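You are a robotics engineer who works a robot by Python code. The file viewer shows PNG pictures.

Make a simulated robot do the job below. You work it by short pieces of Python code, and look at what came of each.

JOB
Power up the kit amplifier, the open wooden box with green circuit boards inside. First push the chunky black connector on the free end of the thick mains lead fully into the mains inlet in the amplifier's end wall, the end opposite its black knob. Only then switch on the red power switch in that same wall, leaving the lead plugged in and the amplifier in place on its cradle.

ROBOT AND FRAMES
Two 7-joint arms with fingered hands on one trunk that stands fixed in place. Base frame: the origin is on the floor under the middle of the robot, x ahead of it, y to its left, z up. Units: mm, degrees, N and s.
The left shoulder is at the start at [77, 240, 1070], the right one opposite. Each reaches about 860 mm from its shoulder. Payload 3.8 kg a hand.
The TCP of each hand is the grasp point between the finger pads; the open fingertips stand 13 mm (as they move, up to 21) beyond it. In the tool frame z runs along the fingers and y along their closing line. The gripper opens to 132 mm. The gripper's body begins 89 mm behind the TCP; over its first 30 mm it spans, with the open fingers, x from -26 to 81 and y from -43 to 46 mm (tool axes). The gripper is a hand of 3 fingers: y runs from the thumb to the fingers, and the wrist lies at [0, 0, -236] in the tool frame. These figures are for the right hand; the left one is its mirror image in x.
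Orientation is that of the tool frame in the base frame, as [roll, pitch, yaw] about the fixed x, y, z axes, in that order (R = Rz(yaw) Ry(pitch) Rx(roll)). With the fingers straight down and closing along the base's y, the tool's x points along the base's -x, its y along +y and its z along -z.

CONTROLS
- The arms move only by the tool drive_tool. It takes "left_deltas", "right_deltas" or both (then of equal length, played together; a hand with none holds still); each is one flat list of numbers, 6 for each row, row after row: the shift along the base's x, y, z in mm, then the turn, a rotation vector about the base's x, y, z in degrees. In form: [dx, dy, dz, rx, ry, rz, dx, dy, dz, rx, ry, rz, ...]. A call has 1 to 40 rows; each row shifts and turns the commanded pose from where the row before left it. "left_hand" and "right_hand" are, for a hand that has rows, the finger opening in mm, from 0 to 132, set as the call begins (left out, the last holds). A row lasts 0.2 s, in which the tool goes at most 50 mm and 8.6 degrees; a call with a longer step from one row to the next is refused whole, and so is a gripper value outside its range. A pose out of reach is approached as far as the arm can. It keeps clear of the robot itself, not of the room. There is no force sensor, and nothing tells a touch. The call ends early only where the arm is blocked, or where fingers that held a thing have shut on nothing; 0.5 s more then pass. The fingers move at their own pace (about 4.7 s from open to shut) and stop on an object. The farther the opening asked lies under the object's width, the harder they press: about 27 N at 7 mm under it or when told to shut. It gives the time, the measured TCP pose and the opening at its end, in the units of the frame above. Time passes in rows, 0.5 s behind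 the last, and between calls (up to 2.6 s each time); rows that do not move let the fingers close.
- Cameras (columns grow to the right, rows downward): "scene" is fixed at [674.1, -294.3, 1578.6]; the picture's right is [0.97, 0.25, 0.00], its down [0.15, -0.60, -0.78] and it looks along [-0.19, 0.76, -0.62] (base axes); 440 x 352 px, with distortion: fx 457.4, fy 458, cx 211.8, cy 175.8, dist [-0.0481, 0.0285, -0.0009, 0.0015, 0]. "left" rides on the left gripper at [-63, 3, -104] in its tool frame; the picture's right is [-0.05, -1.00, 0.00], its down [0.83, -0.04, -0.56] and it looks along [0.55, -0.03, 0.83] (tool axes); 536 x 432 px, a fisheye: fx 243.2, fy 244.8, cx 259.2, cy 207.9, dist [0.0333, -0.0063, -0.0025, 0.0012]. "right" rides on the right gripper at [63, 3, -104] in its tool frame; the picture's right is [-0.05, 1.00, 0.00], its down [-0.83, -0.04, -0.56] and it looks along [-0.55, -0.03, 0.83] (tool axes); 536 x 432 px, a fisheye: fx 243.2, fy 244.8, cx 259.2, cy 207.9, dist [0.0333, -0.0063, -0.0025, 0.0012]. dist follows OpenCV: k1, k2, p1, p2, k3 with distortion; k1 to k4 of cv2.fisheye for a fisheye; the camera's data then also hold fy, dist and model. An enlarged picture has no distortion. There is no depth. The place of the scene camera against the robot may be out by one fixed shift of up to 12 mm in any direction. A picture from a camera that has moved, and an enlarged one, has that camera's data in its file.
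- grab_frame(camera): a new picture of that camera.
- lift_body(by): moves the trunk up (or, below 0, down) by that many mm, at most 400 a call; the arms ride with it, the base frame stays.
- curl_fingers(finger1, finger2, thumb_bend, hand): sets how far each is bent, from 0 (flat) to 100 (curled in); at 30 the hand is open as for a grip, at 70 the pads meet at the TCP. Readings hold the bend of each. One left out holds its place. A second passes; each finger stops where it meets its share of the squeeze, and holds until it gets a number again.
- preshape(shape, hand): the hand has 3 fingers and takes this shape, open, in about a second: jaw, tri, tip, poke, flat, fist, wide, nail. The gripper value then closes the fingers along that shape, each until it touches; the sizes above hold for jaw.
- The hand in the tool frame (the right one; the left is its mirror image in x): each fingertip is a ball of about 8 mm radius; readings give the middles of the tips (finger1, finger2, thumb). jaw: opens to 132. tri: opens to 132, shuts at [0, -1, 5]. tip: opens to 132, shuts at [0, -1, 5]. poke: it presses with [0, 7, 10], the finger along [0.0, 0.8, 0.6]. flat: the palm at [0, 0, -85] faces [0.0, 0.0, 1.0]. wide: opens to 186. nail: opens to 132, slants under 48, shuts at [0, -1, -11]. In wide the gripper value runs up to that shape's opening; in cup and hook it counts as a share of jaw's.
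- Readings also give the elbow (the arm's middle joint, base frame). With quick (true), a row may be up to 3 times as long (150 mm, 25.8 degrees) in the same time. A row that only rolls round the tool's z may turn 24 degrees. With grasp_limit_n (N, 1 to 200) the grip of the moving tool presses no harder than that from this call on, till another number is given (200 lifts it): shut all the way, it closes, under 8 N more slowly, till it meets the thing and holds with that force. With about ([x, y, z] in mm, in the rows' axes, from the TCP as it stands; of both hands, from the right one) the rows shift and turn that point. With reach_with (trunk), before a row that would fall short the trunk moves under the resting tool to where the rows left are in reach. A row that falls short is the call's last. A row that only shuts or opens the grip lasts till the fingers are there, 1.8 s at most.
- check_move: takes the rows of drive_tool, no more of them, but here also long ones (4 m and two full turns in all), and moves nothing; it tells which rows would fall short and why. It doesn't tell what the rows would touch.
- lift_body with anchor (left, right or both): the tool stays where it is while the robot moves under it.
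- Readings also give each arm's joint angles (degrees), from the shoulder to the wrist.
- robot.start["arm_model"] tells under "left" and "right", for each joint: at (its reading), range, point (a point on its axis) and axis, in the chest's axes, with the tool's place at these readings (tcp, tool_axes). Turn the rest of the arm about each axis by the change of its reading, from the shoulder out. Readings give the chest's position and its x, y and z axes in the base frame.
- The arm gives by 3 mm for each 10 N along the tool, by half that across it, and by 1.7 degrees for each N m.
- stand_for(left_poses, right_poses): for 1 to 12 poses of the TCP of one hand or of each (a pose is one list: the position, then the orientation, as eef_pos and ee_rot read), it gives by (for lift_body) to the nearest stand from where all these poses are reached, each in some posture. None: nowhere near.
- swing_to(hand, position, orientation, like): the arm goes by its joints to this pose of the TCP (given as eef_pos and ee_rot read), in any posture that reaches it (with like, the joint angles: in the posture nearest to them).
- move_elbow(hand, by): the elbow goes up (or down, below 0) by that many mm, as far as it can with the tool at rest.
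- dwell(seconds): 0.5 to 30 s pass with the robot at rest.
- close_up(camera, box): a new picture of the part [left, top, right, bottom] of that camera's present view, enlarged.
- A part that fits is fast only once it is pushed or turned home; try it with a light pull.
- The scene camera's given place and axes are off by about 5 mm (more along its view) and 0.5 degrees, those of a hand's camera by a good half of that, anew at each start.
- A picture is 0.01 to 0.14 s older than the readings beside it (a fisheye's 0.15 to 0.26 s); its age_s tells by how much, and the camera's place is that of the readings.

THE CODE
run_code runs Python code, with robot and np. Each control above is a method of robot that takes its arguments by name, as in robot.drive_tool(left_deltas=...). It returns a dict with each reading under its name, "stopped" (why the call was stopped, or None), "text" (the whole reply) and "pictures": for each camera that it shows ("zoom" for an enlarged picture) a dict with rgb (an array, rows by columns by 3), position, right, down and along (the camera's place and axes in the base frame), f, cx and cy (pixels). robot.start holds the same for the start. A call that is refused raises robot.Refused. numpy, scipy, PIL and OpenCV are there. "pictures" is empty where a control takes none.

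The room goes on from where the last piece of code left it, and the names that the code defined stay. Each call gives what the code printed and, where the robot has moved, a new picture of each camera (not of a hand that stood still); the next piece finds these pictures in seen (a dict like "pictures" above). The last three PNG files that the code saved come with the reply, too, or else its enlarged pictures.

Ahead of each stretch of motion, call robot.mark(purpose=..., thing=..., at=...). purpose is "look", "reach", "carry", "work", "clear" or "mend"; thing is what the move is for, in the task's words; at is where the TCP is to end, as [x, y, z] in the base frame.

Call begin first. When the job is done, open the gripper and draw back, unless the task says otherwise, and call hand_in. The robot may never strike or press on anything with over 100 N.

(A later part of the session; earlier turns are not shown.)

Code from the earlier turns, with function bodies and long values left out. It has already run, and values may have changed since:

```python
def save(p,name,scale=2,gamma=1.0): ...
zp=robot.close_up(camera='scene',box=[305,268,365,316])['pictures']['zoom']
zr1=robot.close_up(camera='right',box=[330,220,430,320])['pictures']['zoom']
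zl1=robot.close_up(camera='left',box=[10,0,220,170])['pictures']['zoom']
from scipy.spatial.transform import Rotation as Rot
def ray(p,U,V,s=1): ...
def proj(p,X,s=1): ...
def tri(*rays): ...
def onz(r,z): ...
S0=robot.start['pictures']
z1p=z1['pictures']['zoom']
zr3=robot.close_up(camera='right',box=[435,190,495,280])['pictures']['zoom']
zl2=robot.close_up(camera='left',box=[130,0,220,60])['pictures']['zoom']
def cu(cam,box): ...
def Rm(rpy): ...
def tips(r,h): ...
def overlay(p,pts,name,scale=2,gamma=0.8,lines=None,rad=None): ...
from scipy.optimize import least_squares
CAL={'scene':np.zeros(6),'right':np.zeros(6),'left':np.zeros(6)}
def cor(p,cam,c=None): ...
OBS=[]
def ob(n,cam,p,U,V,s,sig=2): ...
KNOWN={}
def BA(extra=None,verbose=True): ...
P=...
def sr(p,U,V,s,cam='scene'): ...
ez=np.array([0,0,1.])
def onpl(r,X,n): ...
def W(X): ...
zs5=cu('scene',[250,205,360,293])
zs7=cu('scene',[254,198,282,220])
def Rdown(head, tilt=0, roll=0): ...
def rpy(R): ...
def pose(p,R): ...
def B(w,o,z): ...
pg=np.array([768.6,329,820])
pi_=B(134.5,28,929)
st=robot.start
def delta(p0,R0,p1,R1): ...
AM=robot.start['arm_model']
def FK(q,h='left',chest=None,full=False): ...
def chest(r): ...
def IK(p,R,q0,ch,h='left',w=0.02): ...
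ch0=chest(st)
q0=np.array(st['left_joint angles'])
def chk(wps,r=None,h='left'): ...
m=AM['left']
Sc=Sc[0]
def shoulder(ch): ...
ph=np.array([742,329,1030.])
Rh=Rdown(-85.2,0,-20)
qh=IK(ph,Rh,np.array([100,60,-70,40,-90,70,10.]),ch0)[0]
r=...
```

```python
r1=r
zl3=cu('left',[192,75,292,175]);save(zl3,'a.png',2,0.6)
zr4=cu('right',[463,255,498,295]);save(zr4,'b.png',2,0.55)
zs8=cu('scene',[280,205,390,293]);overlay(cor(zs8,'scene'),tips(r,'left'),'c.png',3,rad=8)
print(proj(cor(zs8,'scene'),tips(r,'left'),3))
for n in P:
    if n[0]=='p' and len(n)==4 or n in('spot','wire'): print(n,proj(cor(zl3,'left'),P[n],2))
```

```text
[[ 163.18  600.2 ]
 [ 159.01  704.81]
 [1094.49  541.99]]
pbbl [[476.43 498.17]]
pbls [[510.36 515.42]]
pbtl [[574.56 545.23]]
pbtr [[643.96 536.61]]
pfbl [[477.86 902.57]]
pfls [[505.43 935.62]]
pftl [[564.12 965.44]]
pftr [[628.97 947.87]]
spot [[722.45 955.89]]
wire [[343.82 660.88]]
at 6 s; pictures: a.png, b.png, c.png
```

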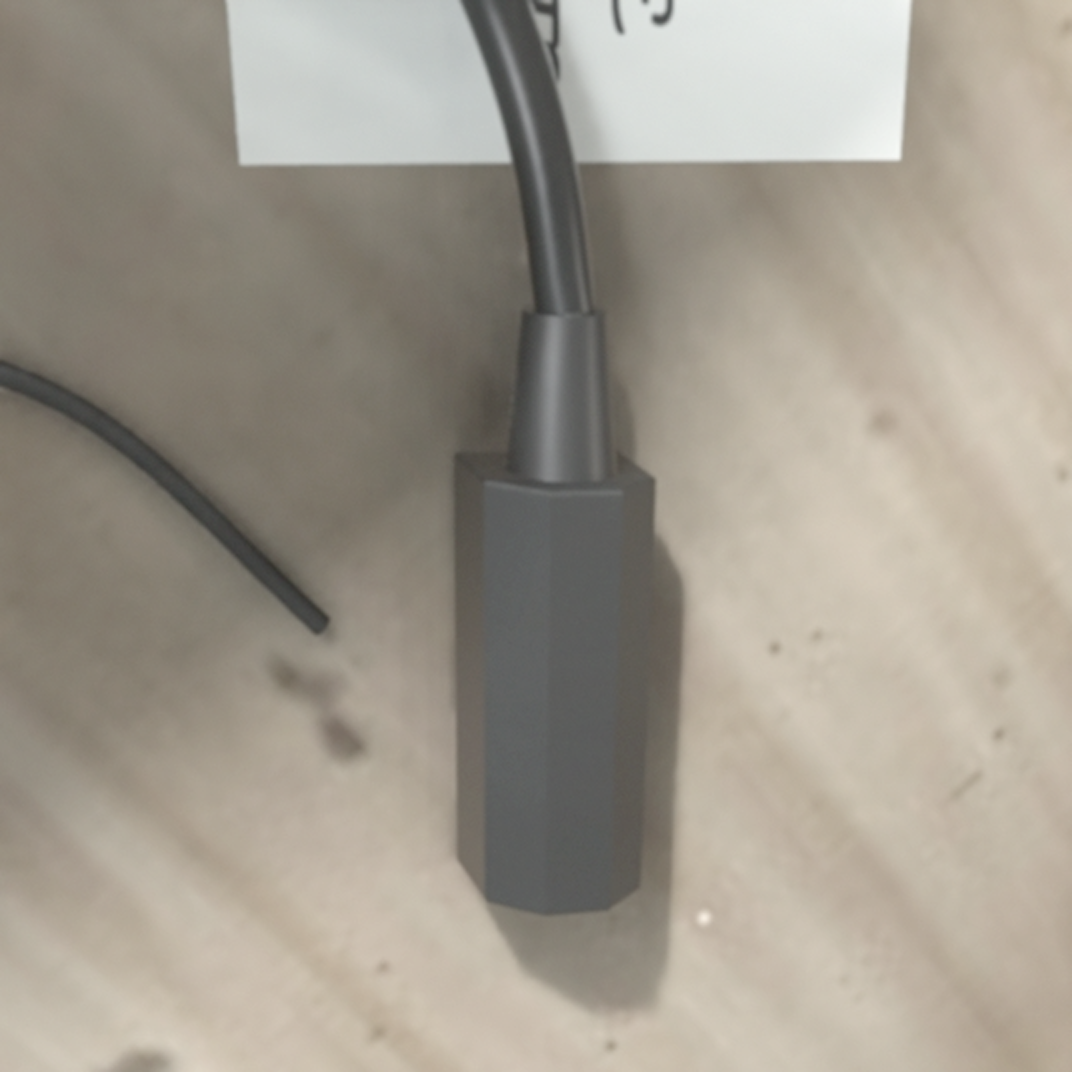

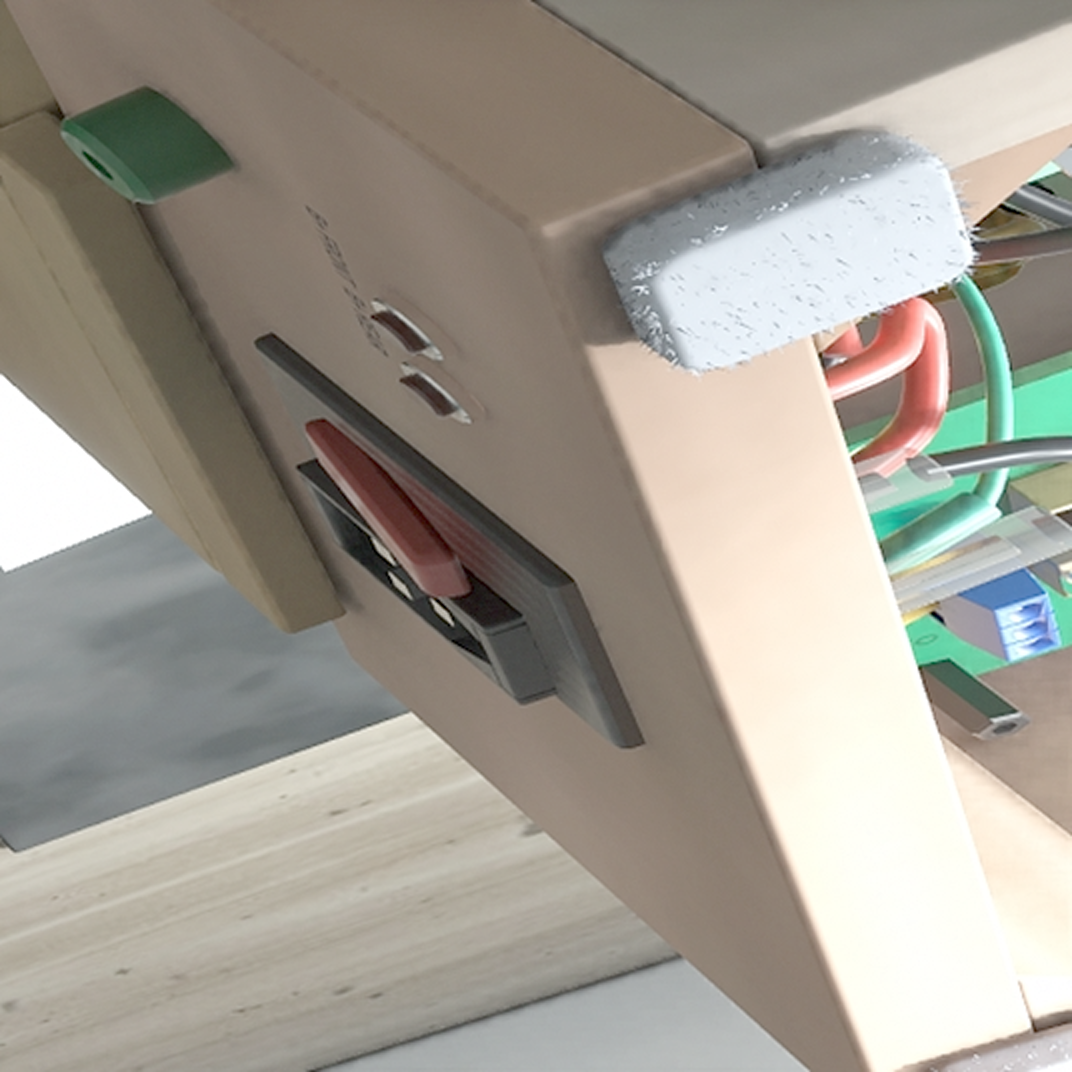

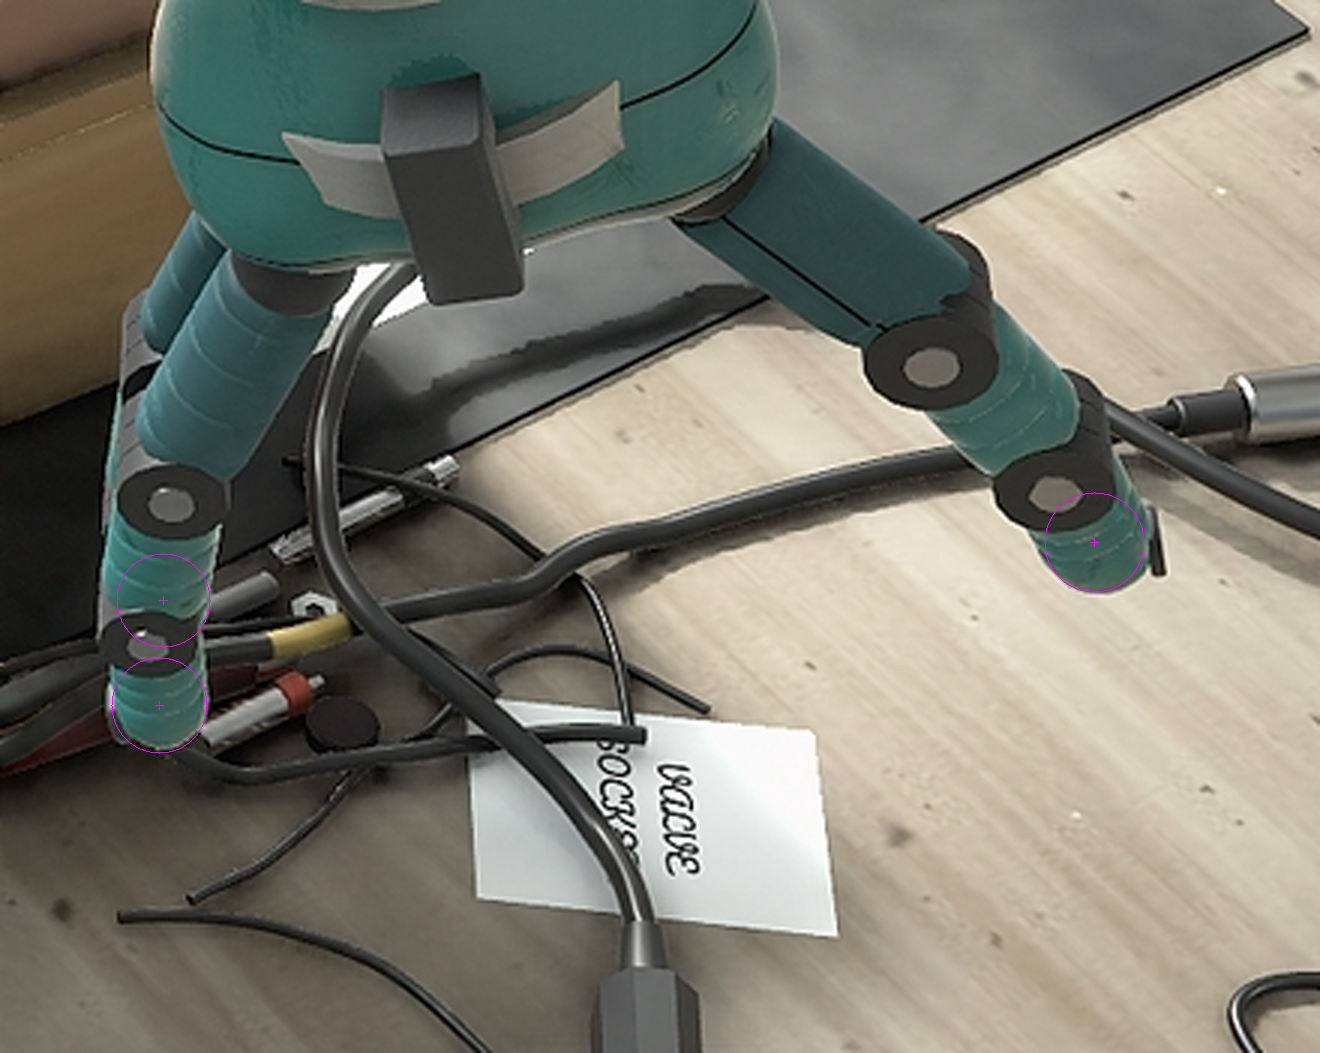

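```python
zl4=cu('left',[85,135,175,235]);zl5=cu('left',[360,170,430,240])
def sphere_outline(p,X,rad=8,n=48):
    d=X-p['position'];L=np.linalg.norm(d);d/=L
    a=np.cross(d,[0.1,0.3,1]);a/=np.linalg.norm(a);b=np.cross(d,a)
    t=np.linspace(0,2*np.pi,n+1)
    return X-d*rad**2/L+rad*np.sqrt(1-(rad/L)**2)*(np.outer(np.cos(t),a)+np.outer(np.sin(t),b))
for n,q in [('pbbl',(455,454)),('pbls',(485,481)),('pbtl',(551,491)),('pbtr',(621,490)),('pfbl',(458,859)),('pfls',(487,901)),('pftl',(547,914)),('pftr',(610,909)),('spot',(704,917)),('wire',(323,627))]:
    ob(n,'left',zl3,*q,2,3)
ob('pfrs','left',zl3,639,887,2,3);ob('pfrs','scene',zp,498,533,2,3)
ob('pbrs','left',zl3,654,479,2,3);ob('pbrs','scene',zp,487,298,2,3)
ob('noteL','left',zl3,240,164,2,2);ob('noteL','scene',zp,218,181,2,2)
ob('noteR','left',zl3,901,159,2,2);ob('noteR','scene',zp,655,228,2,2)
OBS[:]=[o for o in OBS if not(o[2] is zr1 and o[0] in('pftl','pbtl','pftr','pbtr'))]
T=tips(r,'left');KNOWN['l1b']=T[1];KNOWN['l2b']=T[2]
ob('l1b','scene',zs8,159,701,3,4);ob('l2b','scene',zs8,1096,543,3,4)
for n,a,b in [('pinL',(459,376),(383,551)),('pinT',(524,292),(443,611)),('pinR',(576,332),(400,584)),('shTL',(402,260),(487,633)),('shTR',(663,168),(521,703)),('shBL',(377,500),(297,465)),('plBL',(105,610),(255,343)),('plTL',(120,250),(550,590)),('plTR',(688,56),(622,747)),('shTLb',(374,238),(524,620))]:
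    ob(n,'scene',zs7,*a,2,3);ob(n,'right',zr4,*b,2,2)
ob('cornerL','scene',z1p,155,503,3,2);ob('cornerL','right',zr4,541,232,2,4)
ob('jointL','right',zr4,757,150,2,5)
ex=lambda P:[(P['cornerR'][2]-P['cornerL'][2])/0.5,(P['standL'][2]-P['standLL'][2])/0.7,(P['probe'][2]-3-P['spot'][2])/2,(P['footFL'][2]-4-P['cornerR'][2])/1.5,(P['noteL'][2]-P['noteR'][2])/0.2]
P=BA(ex)
for z,nm in((zl4,'a.png'),(zl5,'b.png')):
    c=cor(z,'left');overlay(c,T,nm,2,lines=[sphere_outline(c,X) for X in T]);print(proj(c,T,2))
```

```text
{'scene': array([ -5.46,  -4.7 , -11.54,   0.29,  -0.16,   0.09]), 'right': array([-2.11,  1.87,  2.99,  0.58,  0.27,  0.17]), 'left': array([ 0.37,  0.14, -1.77,  0.13, -0.08, -0.27])} cost 30.093732971246713 [2.25 2.19 1.09 0.15 0.14 0.07 1.4  1.5  0.78 0.11 0.11 0.15 1.02 1.54
 1.31 0.2  0.2  0.16]
capL [496.76 463.16 942.93] [0.56 1.16 1.22]
cornerL [505.32 354.18 952.18] [0.48 0.92 1.  ]
cornerR [691.91 519.6  952.36] [0.73 1.16 1.04]
footFL [306.1  597.68 956.65] [1.43 2.54 1.72]
jointL [495.03 365.44 953.37] [0.55 1.03 1.07]
noteL [737.69 368.53 801.57] [0.53 0.75 1.22]
noteR [801.36 375.6  801.57] [0.64 0.81 1.23]
pbbl [758.98 345.57 801.86] [0.59 0.76 1.24]
pbls [759.06 345.58 813.15] [0.59 0.78 1.22]
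pbrs [775.78 346.77 812.93] [0.62 0.8  1.28]
pbtl [763.96 346.03 817.97] [0.59 0.8  1.27]
pbtr [770.63 346.63 818.39] [0.6  0.8  1.27]
pfbl [762.47 304.31 801.39] [0.61 0.76 1.22]
pfls [762.39 304.3  813.26] [0.6  0.77 1.2 ]
pfrs [778.99 305.76 813.11] [0.62 0.79 1.24]
pftl [767.34 304.8  818.27] [0.61 0.79 1.23]
pftr [774.2  305.39 818.37] [0.61 0.79 1.23]
pinL [606.81 435.99 919.04] [0.43 0.8  0.96]
pinR [614.26 442.81 918.92] [0.43 0.81 0.97]
pinT [610.52 439.4  925.04] [0.43 0.81 0.96]
plBL [584.47 421.52 904.28] [0.43 0.79 0.97]
plTL [583.84 420.13 939.29] [0.4  0.81 0.95]
plTR [619.34 452.69 938.05] [0.43 0.82 0.96]
plateTR [619.13 451.61 938.86] [0.66 1.28 1.29]
probe [225.01 922.19 804.4 ] [2.59 4.91 2.33]
shBL [602.17 431.93 909.64] [0.43 0.79 0.97]
shTL [602.44 431.4  933.  ] [0.41 0.81 0.95]
shTLb [599.97 433.87 932.95] [0.42 0.81 0.96]
shTR [618.92 446.56 932.37] [0.43 0.82 0.96]
spot [791.82 297.61 801.14] [0.66 0.78 1.24]
standL [498.99 512.29 925.21] [0.62 1.17 1.18]
standLL [450.76 471.6  925.39] [0.59 1.01 1.19]
standR [538.84 548.19 925.13] [0.71 1.39 1.34]
wire [746.55 328.67 802.52] [0.58 0.75 1.22]
big jointL right [-0.7  -3.22]
big capL scene [-0.13  1.66]
big plTL scene [0.41 2.08]
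big jointL right [0.35 2.22]
[[ 548.99  396.06]
 [ 651.59  750.24]
 [3023.57  701.16]]
[[-2822.07    76.66]
 [-2687.96   539.65]
 [  412.71   475.5 ]]
at 6 s; pictures: a.png, b.png
```

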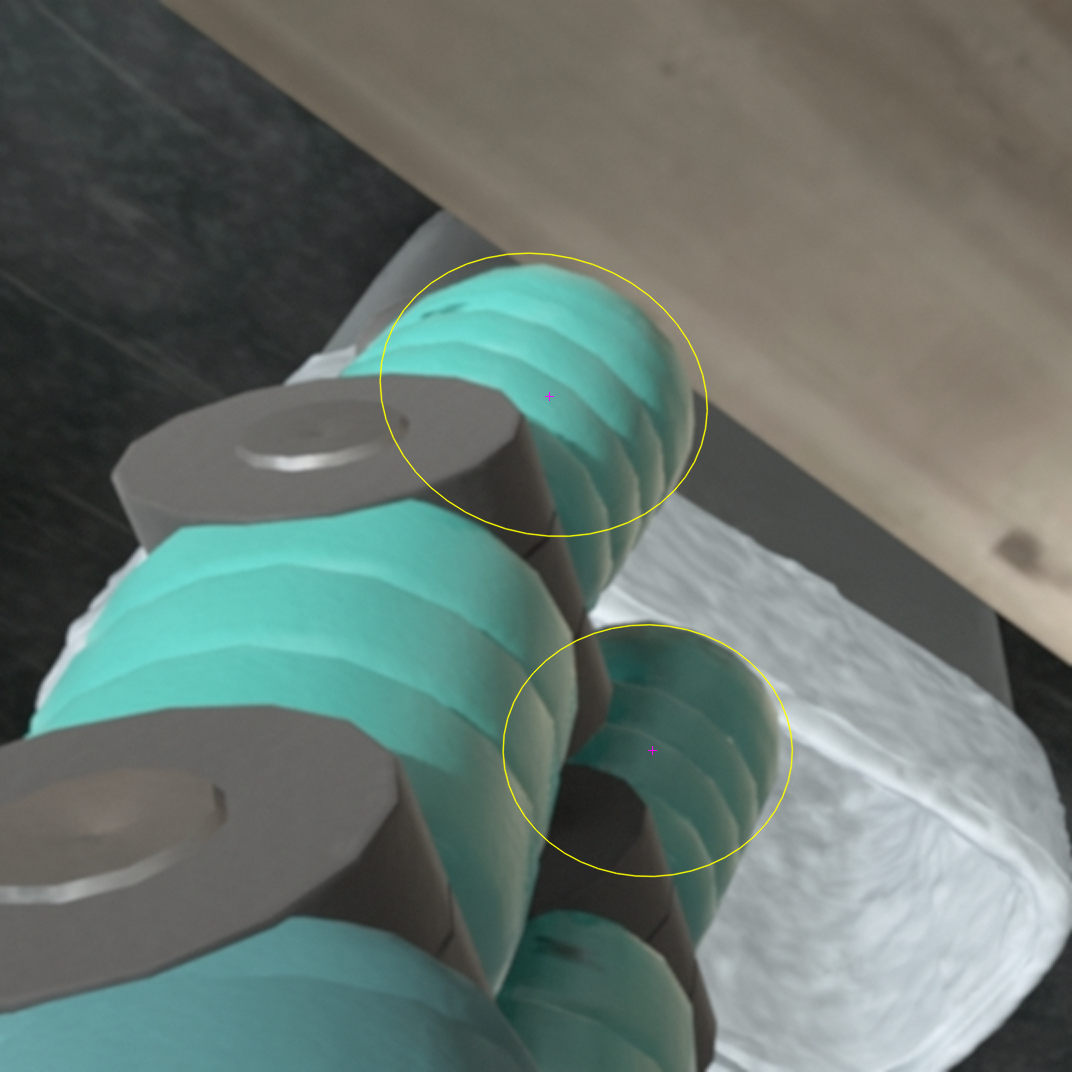

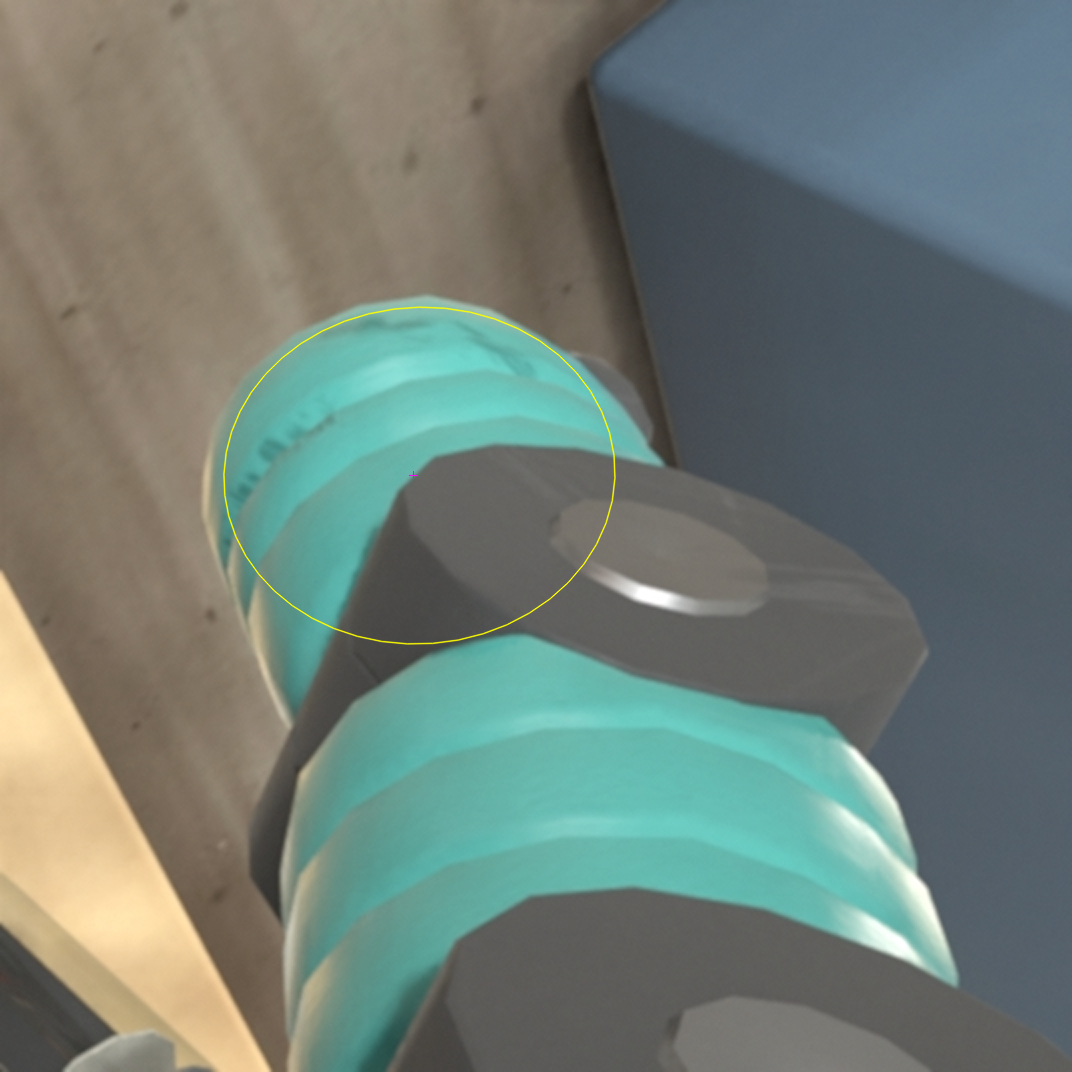

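```python
cL=P['cornerL'].copy();cR=P['cornerR'].copy();ew=cR-cL;ew[2]=0;ew/=np.linalg.norm(ew);nin=np.cross(ez,ew)
print(np.degrees(np.arctan2(ew[1],ew[0])))
for n in ('pinL','pinR','pinT','plBL','plTL','plTR','shBL','shTL','shTLb','shTR'): print(n,W(P[n]))
def enh(p,lo=0,hi=70):
    q=dict(p);q['rgb']=np.clip((p['rgb'].astype(float)-lo)/(hi-lo)*255,0,255).astype(np.uint8);return q
zs9=cu('scene',[263,201,278,213]);save(enh(zs9,0,40),'a.png',3,0.8)
ch1=chest(r1);q1=np.array(r1['left_joint angles'])
pc=np.array([768.5,332,811.])  # pinch point on connector
for lean,drag in ((9,0),(9,5),(9,10),(10,5),(10,10),(12,0),(13,0)):
    R=Rdown(-85.4,0,-lean);s=0.78*lean
    p=pc-np.array([1,0.08,0])*drag-R@np.array([0,-s,8.])
    print(lean,drag,p,chk([(p,R)],r1),IK(p,R,q1,ch1))
for lean,pitch in ((0,0),(5,0),(7,0),(9,0),(9,-3),(9,-6)):
    R=Rdown(131.6,pitch,-lean);s=0.78*lean
    p=B(135.3,5.5+27+3,922)-R@np.array([0,-s,8.])
    print(lean,pitch,p,chk([(np.array([680,360,930.]),Rdown(200)),(p,R)],r1),IK(p,R,np.array([130,60,-70,30,-90,100,-140.]),ch1))
```

```text
41.55828805159438
pinL [130.22   6.11 919.04]
pinR [140.32   5.95 918.92]
pinT [135.25   6.02 925.04]
plBL [103.9    2.12 904.28]
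plTL [102.5    2.74 939.29]
plTR [150.68   1.92 938.05]
shBL [124.06   6.07 909.64]
shTL [123.9    6.65 933.  ]
shTLb [123.69   3.16 932.95]
shTR [146.29   6.23 932.37]
9 0 [760.34 331.34 817.8 ] left hand would fall short: row 1 (row 1: the arm is stretched; short by 9.0 mm and 1.0 degrees; the last pose is in reach with the trunk moved by -50.0 mm; with reach_with the robot looks for a place from which the rows are in reach) (array([123.95,  41.44, -67.96,  11.14, -97.87,  86.73,   1.61]), np.float64(1.8597100690487518), np.float64(0.8500716686534754))
9 5 [755.34 330.94 817.8 ] every row is in reach (array([123.37,  42.4 , -65.82,  13.37, -99.71,  87.96,   2.7 ]), np.float64(0.18458112965294757), np.float64(0.08435010989876644))
9 10 [750.34 330.54 817.8 ] every row is in reach (array([121.08,  47.53, -65.62,  24.86, -98.95,  88.97,   8.6 ]), np.float64(0.022667287300746384), np.float64(0.010322064332511071))
10 5 [754.46 330.87 817.52] every row is in reach (array([120.98,  47.53, -65.59,  24.91, -99.12,  87.9 ,   8.64]), np.float64(0.02258595460173445), np.float64(0.010222273904062815))
10 10 [749.46 330.47 817.52] every row is in reach (array([119.79,  50.3 , -65.53,  31.01, -98.61,  88.33,  11.77]), np.float64(0.01191869073525963), np.float64(0.005374320470799824))
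12 0 [757.72 331.13 816.88] every row is in reach (array([119.56,  50.26, -65.46,  31.05, -99.07,  86.18,  11.81]), np.float64(0.011944225203380567), np.float64(0.005262122204081578))
13 0 [756.86 331.06 816.51] every row is in reach (array([118.54,  52.36, -65.38,  35.7 , -99.01,  85.4 ,  14.23]), np.float64(0.007351710195645715), np.float64(0.0031255876146488344))
0 0 [630.11 417.37 930.  ] every row is in reach (array([ 127.76,   72.8 ,  -70.85,   51.92,  -87.38,  108.6 , -129.33]), np.float64(0.007191479527162329), np.float64(0.0027674304858678208))
5 0 [633.54 420.41 929.63] every row is in reach (array([ 129.14,   67.19,  -71.31,   38.17,  -87.7 ,  112.1 , -136.71]), np.float64(0.004255494045552434), np.float64(0.001333682320221175))
7 0 [634.89 421.61 929.27] every row is in reach (array([ 130.11,   63.88,  -71.76,   30.36,  -88.62,  113.54, -141.  ]), np.float64(0.0008828865741046684), np.float64(0.00022205441760400038))
9 0 [636.23 422.8  928.8 ] every row is in reach (array([ 132.26,   57.5 ,  -73.1 ,   15.88,  -91.25,  114.84, -149.18]), np.float64(0.035984384467536094), np.float64(0.015525473634000772))
9 -3 [636.   423.07 928.79] every row is in reach (array([ 130.16,   62.69,  -70.66,   24.99,  -87.74,  113.68, -144.48]), np.float64(0.0037225990678664005), np.float64(0.002053750745529358))
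9 -6 [635.76 423.33 928.77] every row is in reach (array([ 128.5 ,   66.08,  -68.79,   30.21,  -84.98,  112.22, -142.12]), np.float64(0.0013976371666344608), np.float64(0.00021104137255272806))
at 6 s; pictures: scene, a.png
```

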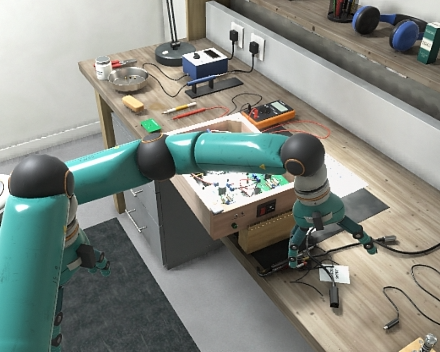

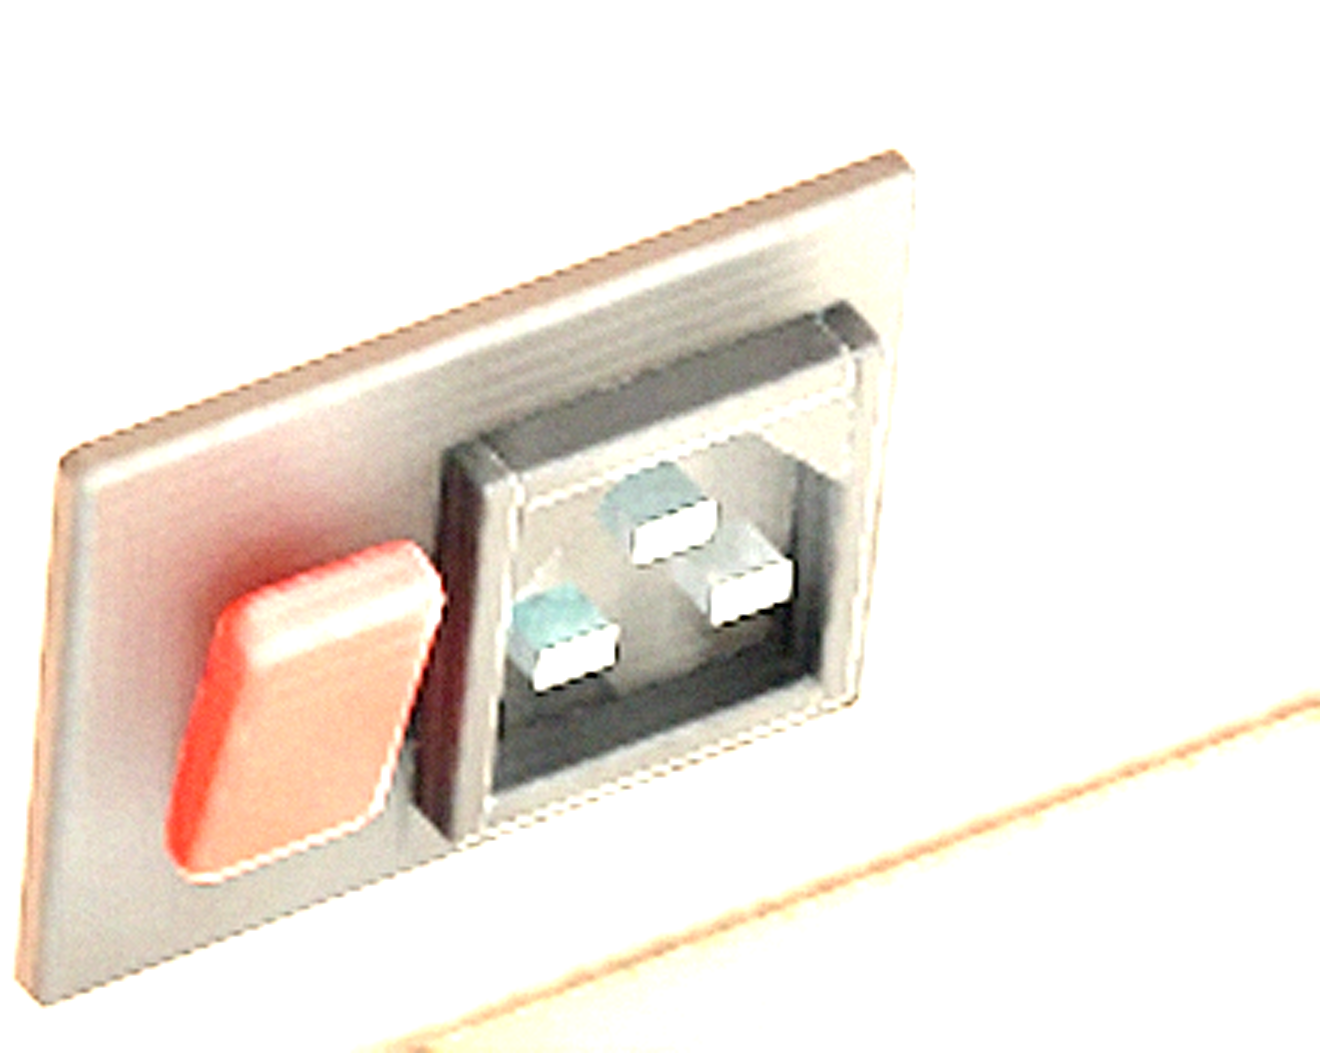

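```python
from scipy.spatial.transform import Slerp
def cur(r,h='left'): return np.array(r[h+'_eef_pos']),Rm(r[h+'_ee_rot'])
def path_rows(poses): return np.array([delta(*poses[i],*poses[i+1]) for i in range(len(poses)-1)])
def seg(a,b,n,ease=True):
    t=np.linspace(0,1,n+1)
    if ease: t=t*t*(3-2*t)
    sl=Slerp([0,1],Rot.from_matrix([a[1],b[1]]))
    return [(a[0]+(b[0]-a[0])*u,sl(u).as_matrix()) for u in t]
def brief(r):
    print('t',r['time'],'stopped',r['stopped'])
    for k in ('left_eef_pos','left_ee_rot','left_opening','left_shape','left_bend','left_fingertips','left_joint angles','chest position'): print(' ',k,r.get(k))
def drive(poses,**kw):
    rows=path_rows(poses)
    r=robot.drive_tool(left_deltas=rows.ravel().tolist(),**kw);brief(r);return r
lean=8.3;drag=13;s_=0.78*lean
Rg=Rdown(-85.4,0,-lean);pg=pc+[0,0.7,0]-np.array([1,0.08,0])*drag-Rg@np.array([0,-s_,8.])
tgt=(pg+[2,0,24],Rdown(-85.4,0,-11))
ps=seg(cur(r1),tgt,8)
print(robot.check_move(left_deltas=path_rows(ps+[(pg,Rg)]).ravel().tolist())['text'])
r=robot.curl_fingers(finger1=67,finger2=67,thumb_bend=50,hand='left');brief(r)
r2=drive(ps);print(tgt[0],rpy(tgt[1]));print(tips(r2,'left'))
```

```text
every row is in reach
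left fingertips at the last pose, as now bent (base frame): [[674.0, 338.0, 802.0], [676.0, 314.0, 802.0], [822.0, 337.0, 824.0]]
t 7.0 stopped None
  left_eef_pos [742.9, 328.6, 930.6]
  left_ee_rot [-160.0, 0.0, -85.1]
  left_opening 56.2
  left_shape fingers
  left_bend [64.0, 64.0, 50.0]
  left_fingertips [[-12.8, 17.5, 7.3], [12.9, 17.0, 7.2], [0.6, -54.0, 6.2]]
  left_joint angles [125.7, 61.2, -64.1, 50.5, -99.9, 90.6, 21.8]
  chest position [58.1, -0.3, 982.9]
t 9.1 stopped None
  left_eef_pos [747.3, 331.6, 841.2]
  left_ee_rot [-169.1, 0.2, -85.3]
  left_opening 41.9
  left_shape fingers
  left_bend [67.0, 67.0, 50.0]
  left_fingertips [[-11.7, 12.9, 5.0], [12.0, 12.7, 4.5], [-0.8, -42.8, 4.4]]
  left_joint angles [121.5, 51.8, -66.0, 33.1, -98.5, 89.6, 12.8]
  chest position [58.1, -0.4, 982.9]
[749.96 331.05 841.98] [-169.     0.   -85.4]
[[734.66 342.33 833.89]
 [736.7  318.71 834.34]
 [789.95 335.9  844.98]]
at 9 s; pictures: scene, left
```

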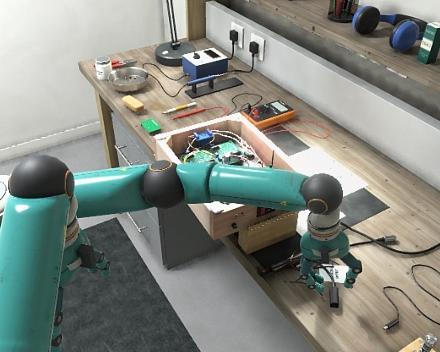

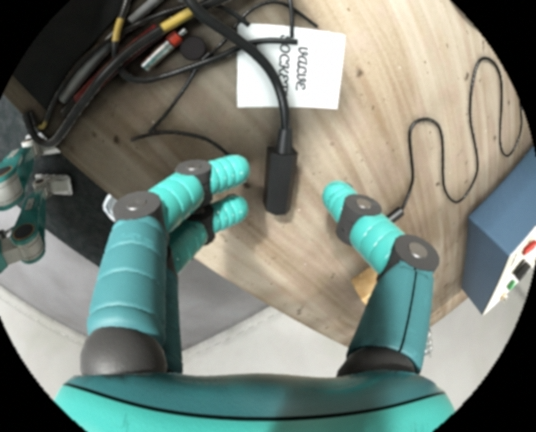

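```python
def toolpose(p):
    # TCP pose from a left camera picture's own data
    A=np.array([p['right'],p['down'],p['along']]).T
    R=A@CAM_A.T;U,_,Vt=np.linalg.svd(R);R=U@Vt
    return np.array(p['position'])-R@CAM_p,R
pp,RR=cur(st);CAM_A=RR.T@np.array([S0['left'][k] for k in('right','down','along')]).T;CAM_p=RR.T@(S0['left']['position']-pp)
print(CAM_p,CAM_A, toolpose(zl3)[0],rpy(toolpose(zl3)[1]))
zl6=cu('left',[200,85,370,255]);zs10=cu('scene',[292,250,377,318])
pn,Rn=toolpose(zl6);print(pn,rpy(Rn))
T=np.array(r2['left_fingertips'])@Rn.T+pn
pl=[P[n] for n in P if (n[:2] in('pf','pb')) or n in('spot','wire','noteL','noteR')]
for z,cam,nm,sc in((zl6,'left','a.png',2),(zs10,'scene','b.png',3)):
    c=cor(z,cam);overlay(c,pl,nm,sc,0.6,lines=[sphere_outline(c,X,rr) for X,rr in zip(T,(7.6,7.6,8.5))])
for n in P:
    if n[:2] in('pf','pb') or n in('spot','wire','noteL','noteR'): print(n,proj(cor(zl6,'left'),P[n],2))
```

```text
[ -62.6    1.8 -102.9] [[-0.05  0.83  0.55]
 [-1.   -0.04 -0.03]
 [-0.   -0.56  0.83]] [740.39 328.17 930.55] [-160.08    0.01  -85.26]
[746.82 332.47 842.53] [-169.19    0.21  -85.37]
noteL [[226.41 213.99]]
noteR [[817.66 208.16]]
pbbl [[398.3  451.59]]
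pbls [[421.25 488.18]]
pbrs [[571.02 486.49]]
pbtl [[477.8  503.94]]
pbtr [[540.81 503.77]]
pfbl [[376.3 759.7]]
pfls [[394.48 811.06]]
pfrs [[524.29 801.66]]
pftl [[443.42 831.31]]
pftr [[498.63 828.01]]
spot [[575.76 803.17]]
wire [[275.25 586.37]]
at 9 s; pictures: a.png, b.png
```

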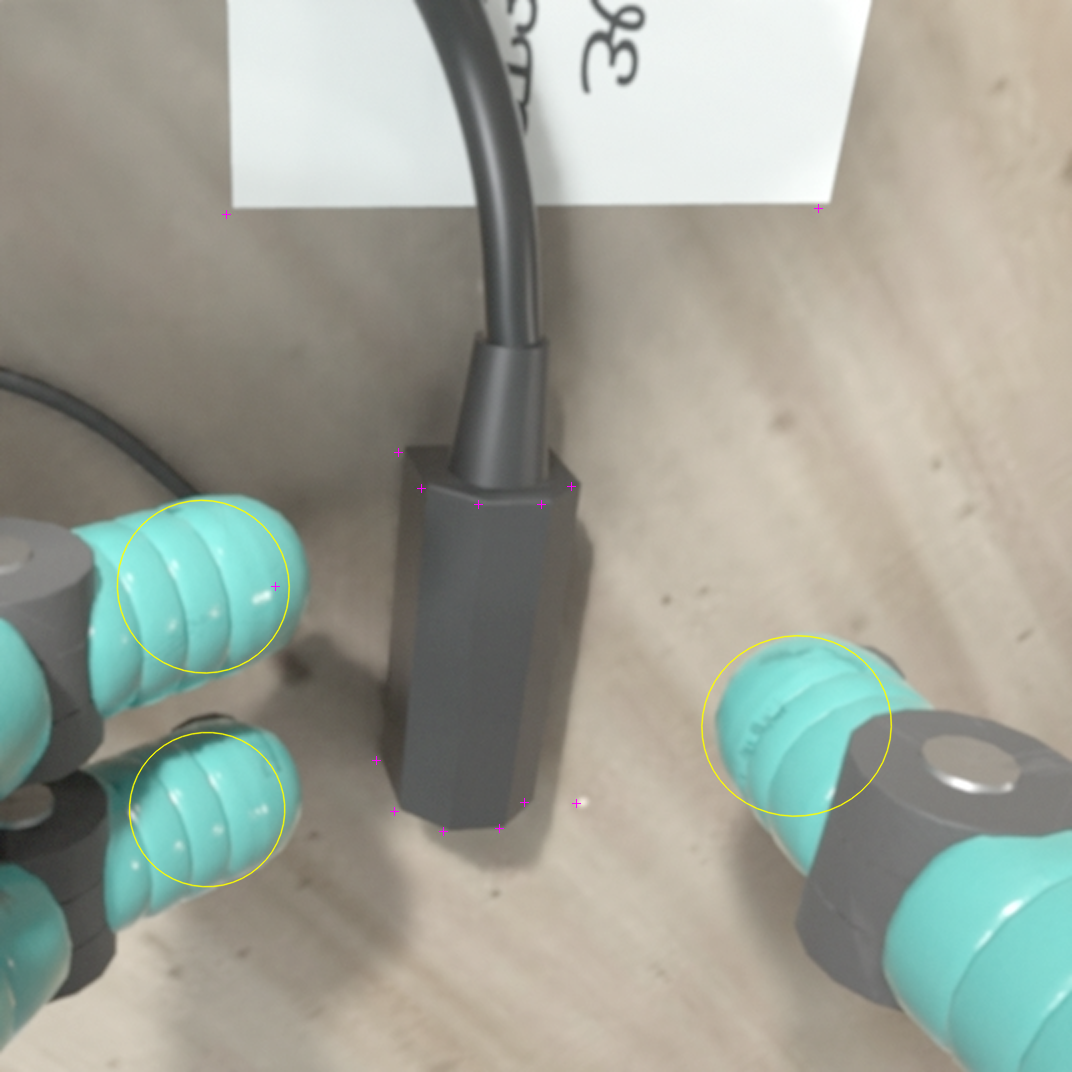

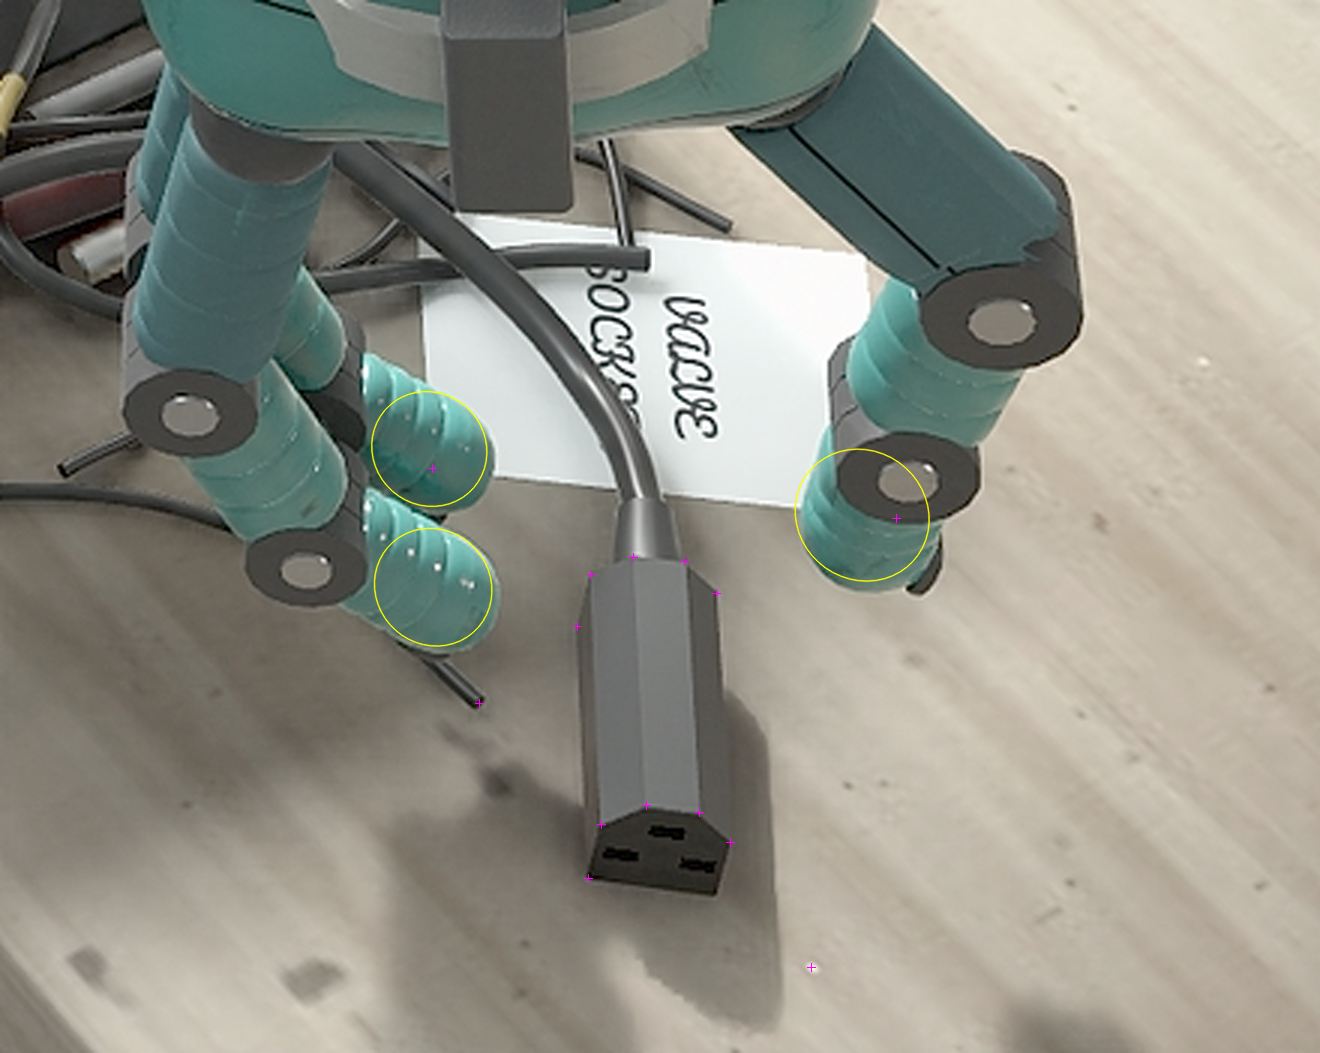

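```python
def rel(p,r,h='left'):
    pp,RR=cur(r,h);return RR.T@(np.array(p['position'])-pp), RR.T@p['along']*100, RR.T@p['right']*100
print(rel(S0['left'],st));print(rel(zl1,st));print(rel(zl3,r1));print(rel(zl6,r2));print(rel(seen['left'],r2))
print({k:rel(v,r2) for k,v in r2['pictures'].items() if k=='left'})
print(rel(S0['right'],st,'right'));print(rel(zr4,r1,'right'))
g=robot.grab_frame(camera='left');print(g.keys(),g['text'])
for rr in (st,r1,r2): print(FK(rr['left_joint angles'],'left',chest(rr))[0],rr['left_eef_pos'])
print(r2['text'])
```

```text
(array([ -62.6,    1.8, -102.9]), array([55.43, -3.02, 83.18]), array([ -5.23, -99.86,  -0.14]))
(array([ -62.6,    1.8, -102.9]), array([55.43, -3.02, 83.18]), array([ -5.23, -99.86,  -0.14]))
(array([ -62.37,    3.92, -103.59]), array([55.5 , -2.75, 83.15]), array([ -4.95, -99.88,   0.  ]))
(array([ -63.52,    1.71, -104.28]), array([55.43, -2.82, 83.18]), array([ -5.1 , -99.87,   0.01]))
(array([ -63.52,    1.71, -104.28]), array([55.43, -2.82, 83.18]), array([ -5.1 , -99.87,   0.01]))
{}
(array([  62.  ,    3.58, -103.19]), array([-55.48,  -3.21,  83.14]), array([-5.18, 99.87,  0.39]))
(array([  63.59,    3.29, -104.49]), array([-55.52,  -3.02,  83.12]), array([-5.28, 99.86,  0.09]))
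dict_keys(['stopped', 'text', 'taken', 'pictures']) taken
[ 280.68  338.19 1196.21] [280.9, 337.9, 1198.0]
[742.33 329.08 929.83] [742.9, 328.7, 930.7]
[748.03 331.8  839.53] [747.3, 331.6, 841.2]
time: 9.1
left_eef_pos: [747.3, 331.6, 841.2]
left_ee_rot: [-169.1, 0.2, -85.3]
left_opening: 41.9
left_shape: fingers
left_bend: [67.0, 67.0, 50.0]
left_fingertips: [[-11.7, 12.9, 5.0], [12.0, 12.7, 4.5], [-0.8, -42.8, 4.4]]
left_joint angles: [121.5, 51.8, -66.0, 33.1, -98.5, 89.6, 12.8]
left_elbow: [408.9, 340.1, 1021.1]
right_eef_pos: [367.4, 55.7, 1006.9]
right_ee_rot: [179.9, 0.0, -179.9]
right_opening: 131.9
right_shape: jaw
right_bend: [30.0, 30.0, 30.0]
right_fingertips: [[12.0, 73.8, 4.7], [-12.2, 74.6, 4.7], [-0.2, -75.4, 3.8]]
right_joint angles: [140.1, 30.8, -50.6, 95.2, 112.5, -115.2, 14.6]
right_elbow: [407.4, -207.2, 1106.3]
left joints allow a turn about the tool's z of: [180.0, -160.0]
trunk travel left (down, up): [-280.0, 202.0]
chest position: [58.1, -0.4, 982.9]
chest axes: [[0.8326, 0.0, -0.5539], [0.0, 1.0, 0.0001], [0.5539, -0.0001, 0.8326]]
at 9 s; pictures: none, as the robot has not moved
```

```python
STANCE={}  # id(pic)->stance key
SOFF={};SPRI={}
CA={'left':np.array([[-0.0512,-0.9987,0],[0,0,0],[0.5545,-0.0285,0.8317]]),'right':np.array([[-0.0512,0.9987,0],[0,0,0],[-0.5545,-0.0285,0.8317]])}
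for h in CA: CA[h][1]=np.cross(CA[h][2],CA[h][0])
CP={'left':np.array([-63,3,-104.]),'right':np.array([63,3,-104.])}
def fixpic(p,r,h,key):
    # average the picture's own pose with the pose from the TCP reading
    if 'fixed' not in p:
        pp,RR=cur(r,h)
        p['position']=0.4*np.array(p['position'])+0.6*(pp+RR@CP[h])
        for i,k in enumerate(('right','down','along')): p[k]=0.5*np.array(p[k])+0.5*RR@CA[h][i]
        p['fixed']=key
    SOFF.setdefault(key,np.zeros(6));return p
for p_,r_,h,k in [(zr1,st,'right','r0'),(zr3,st,'right','r0'),(zl1,st,'left','l0'),(zl2,st,'left','l0'),(zl3,r1,'left','l1'),(zl4,r1,'left','l1'),(zl5,r1,'left','l1'),(zr4,r1,'right','r1'),(zl6,r2,'left','l2')]: fixpic(p_,r_,h,k)
_cor=cor
def cor(p,cam,c=None):
    if c is None: c=CAL[cam]+SOFF.get(p.get('fixed'),0)
    return _cor(p,cam,c)
def BA(extra=None,verbose=True):
    names=sorted({o[0] for o in OBS})
    names=[n for n in names if n in KNOWN or sum(o[0]==n for o in OBS)>1]
    X0=[KNOWN[n] if n in KNOWN else tri(*[ray(cor(o[2],o[1]),o[3],o[4],o[5]) for o in OBS if o[0]==n])[0] for n in names]
    cams=['scene','right','left'];keys=list(SOFF);N=6*(3+len(keys))
    pri={'scene':np.array([8,8,10,.5,.5,.5]),'right':np.array([2.5,2.5,3,.3,.3,.3]),'left':np.array([2.5,2.5,3,.3,.3,.3])}
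    for k in keys: pri[k]=np.array([.4,.4,.4,.08,.08,.08])
    use=[o for o in OBS if o[0] in names]
    def res(x):
        C={c:x[6*i:6*i+6] for i,c in enumerate(cams+keys)}
        P=dict(zip(names,x[N:].reshape(-1,3)))
        r=[];cache={}
        for n,cam,p,U,V,s,sig in use:
            if id(p) not in cache:
                q=cor(p,cam,C[cam]+C.get(p.get('fixed'),0));cache[id(p)]=(q['position'],np.array([q['right'],q['down'],q['along']]))
            o,A=cache[id(p)];c=A@(P[n]-o)
            r+=[((p['f']*c[0]/c[2]+p['cx']+.5)*s-.5-U)/sig,((p['f']*c[1]/c[2]+p['cy']+.5)*s-.5-V)/sig]
        for c in cams+keys: r+=list(C[c]/pri[c])
        for n in names:
            if n in KNOWN: r+=list((P[n]-KNOWN[n])/0.6)
        if extra: r+=list(extra(P))
        return np.array(r)
    x0=np.r_[np.concatenate([CAL[c] for c in cams]+[SOFF[k] for k in keys]),np.ravel(X0)]
    so=least_squares(res,x0,loss='soft_l1',f_scale=1.5,x_scale='jac')
    for i,c in enumerate(cams): CAL[c]=so.x[6*i:6*i+6]
    for i,k in enumerate(keys): SOFF[k]=so.x[18+6*i:24+6*i]
    P=dict(zip(names,so.x[N:].reshape(-1,3)))
    sd=np.sqrt(np.diag(np.linalg.inv(so.jac.T@so.jac)))
    print(CAL,'cost',so.cost);print(SOFF)
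    if verbose:
        for i,n in enumerate(names): print(n,P[n],sd[N+3*i:N+3+3*i])
    for i,o in enumerate(use):
        if abs(so.fun[2*i:2*i+2]).max()>1.8: print('big',o[0],o[1],so.fun[2*i:2*i+2])
    return P
for n,q in [('noteL',(233,208)),('noteR',(831,202)),('pbbl',(404,447)),('pbrs',(579,484)),('pfbl',(381,758)),('pfls',(400,809)),('pftl',(448,829)),('pftr',(502,827)),('pfrs',(530,802)),('spot',(582,802))]: ob(n,'left',zl6,*q,2,2.5)
T=tips(r2,'left')
for i,(a,b) in enumerate([((214,583),(434,453)),((217,805),(438,591)),((808,724),(868,522))]):
    KNOWN['l2_%d'%i]=T[i];ob('l2_%d'%i,'left',zl6,*a,2,5);ob('l2_%d'%i,'scene',zs10,*b,3,4)
P=BA(ex)
```

```text
{'scene': array([ -4.43,  -5.16, -11.91,   0.24,  -0.23,   0.13]), 'right': array([-1.55, -0.41,  0.37,  0.26, -0.11, -0.  ]), 'left': array([-0.03, -0.14, -0.23, -0.04, -0.1 , -0.4 ])} cost 20.390624231455128
{'r0': array([-0.01, -0.22,  0.06,  0.03,  0.03, -0.06]), 'l0': array([-0.05,  0.02,  0.  , -0.  ,  0.01, -0.02]), 'l1': array([-0.21, -0.07, -0.13,  0.02, -0.04,  0.02]), 'r1': array([-0.03,  0.21, -0.05, -0.02, -0.03,  0.06]), 'l2': array([ 0.28,  0.05,  0.13, -0.02,  0.03, -0.02])}
capL [495.76 466.21 939.88] [0.64 1.38 1.36]
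cornerL [504.93 355.09 950.88] [0.52 1.09 1.05]
cornerR [691.58 521.46 950.92] [0.74 1.36 1.04]
footFL [304.69 599.86 954.92] [1.55 2.7  1.75]
jointL [494.24 366.93 951.52] [0.64 1.32 1.21]
l1b [675.83 311.39 901.32] [0.49 0.53 0.55]
l2_0 [734.68 342.45 834.11] [0.4  0.43 0.51]
l2_1 [736.74 318.91 834.54] [0.4  0.44 0.49]
l2_2 [790.17 335.86 845.01] [0.43 0.43 0.48]
l2b [814.32 335.01 952.13] [0.47 0.6  0.6 ]
left0 [ 293.11  411.99 1192.97] [0.56 0.58 0.56]
left1 [ 269.43  411.86 1193.6 ] [0.56 0.58 0.57]
left2 [ 281.46  263.07 1193.94] [0.55 0.57 0.56]
noteL [737.57 367.83 801.33] [0.39 0.43 0.63]
noteR [801.1  374.98 801.32] [0.49 0.46 0.63]
pbbl [758.78 345.   801.57] [0.43 0.43 0.68]
pbls [758.88 345.03 812.92] [0.46 0.45 0.7 ]
pbrs [775.57 346.16 812.67] [0.45 0.44 0.7 ]
pbtl [763.8  345.47 817.66] [0.46 0.46 0.76]
pbtr [770.46 346.08 818.06] [0.47 0.46 0.76]
pfbl [762.34 303.78 801.12] [0.44 0.45 0.63]
pfls [762.3  303.84 812.94] [0.44 0.45 0.63]
pfrs [778.82 305.2  812.87] [0.45 0.46 0.64]
pftl [767.19 304.34 817.82] [0.44 0.46 0.63]
pftr [773.96 304.87 817.98] [0.45 0.46 0.63]
pinL [606.65 436.16 918.06] [0.41 1.22 1.21]
pinR [614.1  442.95 917.96] [0.42 1.25 1.23]
pinT [610.36 439.61 924.07] [0.42 1.24 1.21]
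plBL [584.29 421.63 903.24] [0.42 1.18 1.23]
plTL [583.6  420.48 938.26] [0.41 1.19 1.14]
plTR [619.18 453.02 937.07] [0.43 1.29 1.21]
plateTR [618.8  453.78 936.77] [0.66 1.34 1.22]
probe [223.52 923.48 803.87] [2.75 5.1  2.08]
right0 [ 355.76  128.67 1103.66] [0.57 0.57 0.58]
right1 [ 379.75  129.36 1103.68] [0.58 0.59 0.58]
right2 [ 367.96  -20.35 1104.41] [0.57 0.57 0.58]
shBL [602.01 432.03 908.66] [0.41 1.21 1.23]
shTL [602.26 431.7  932.02] [0.41 1.21 1.17]
shTLb [599.79 434.23 931.95] [0.41 1.23 1.18]
shTR [618.75 446.81 931.42] [0.42 1.27 1.2 ]
spot [791.7  297.11 800.88] [0.48 0.46 0.64]
standL [497.99 515.59 921.92] [0.71 1.47 1.37]
standLL [449.62 474.56 922.14] [0.69 1.28 1.38]
standR [538.06 551.62 921.91] [0.76 1.67 1.47]
wire [746.42 328.1  802.26] [0.45 0.45 0.7 ]
big jointL right [-1.56 -2.15]
big plTL scene [0.24 2.21]
at 9 s; pictures: none, as the robot has not moved
```

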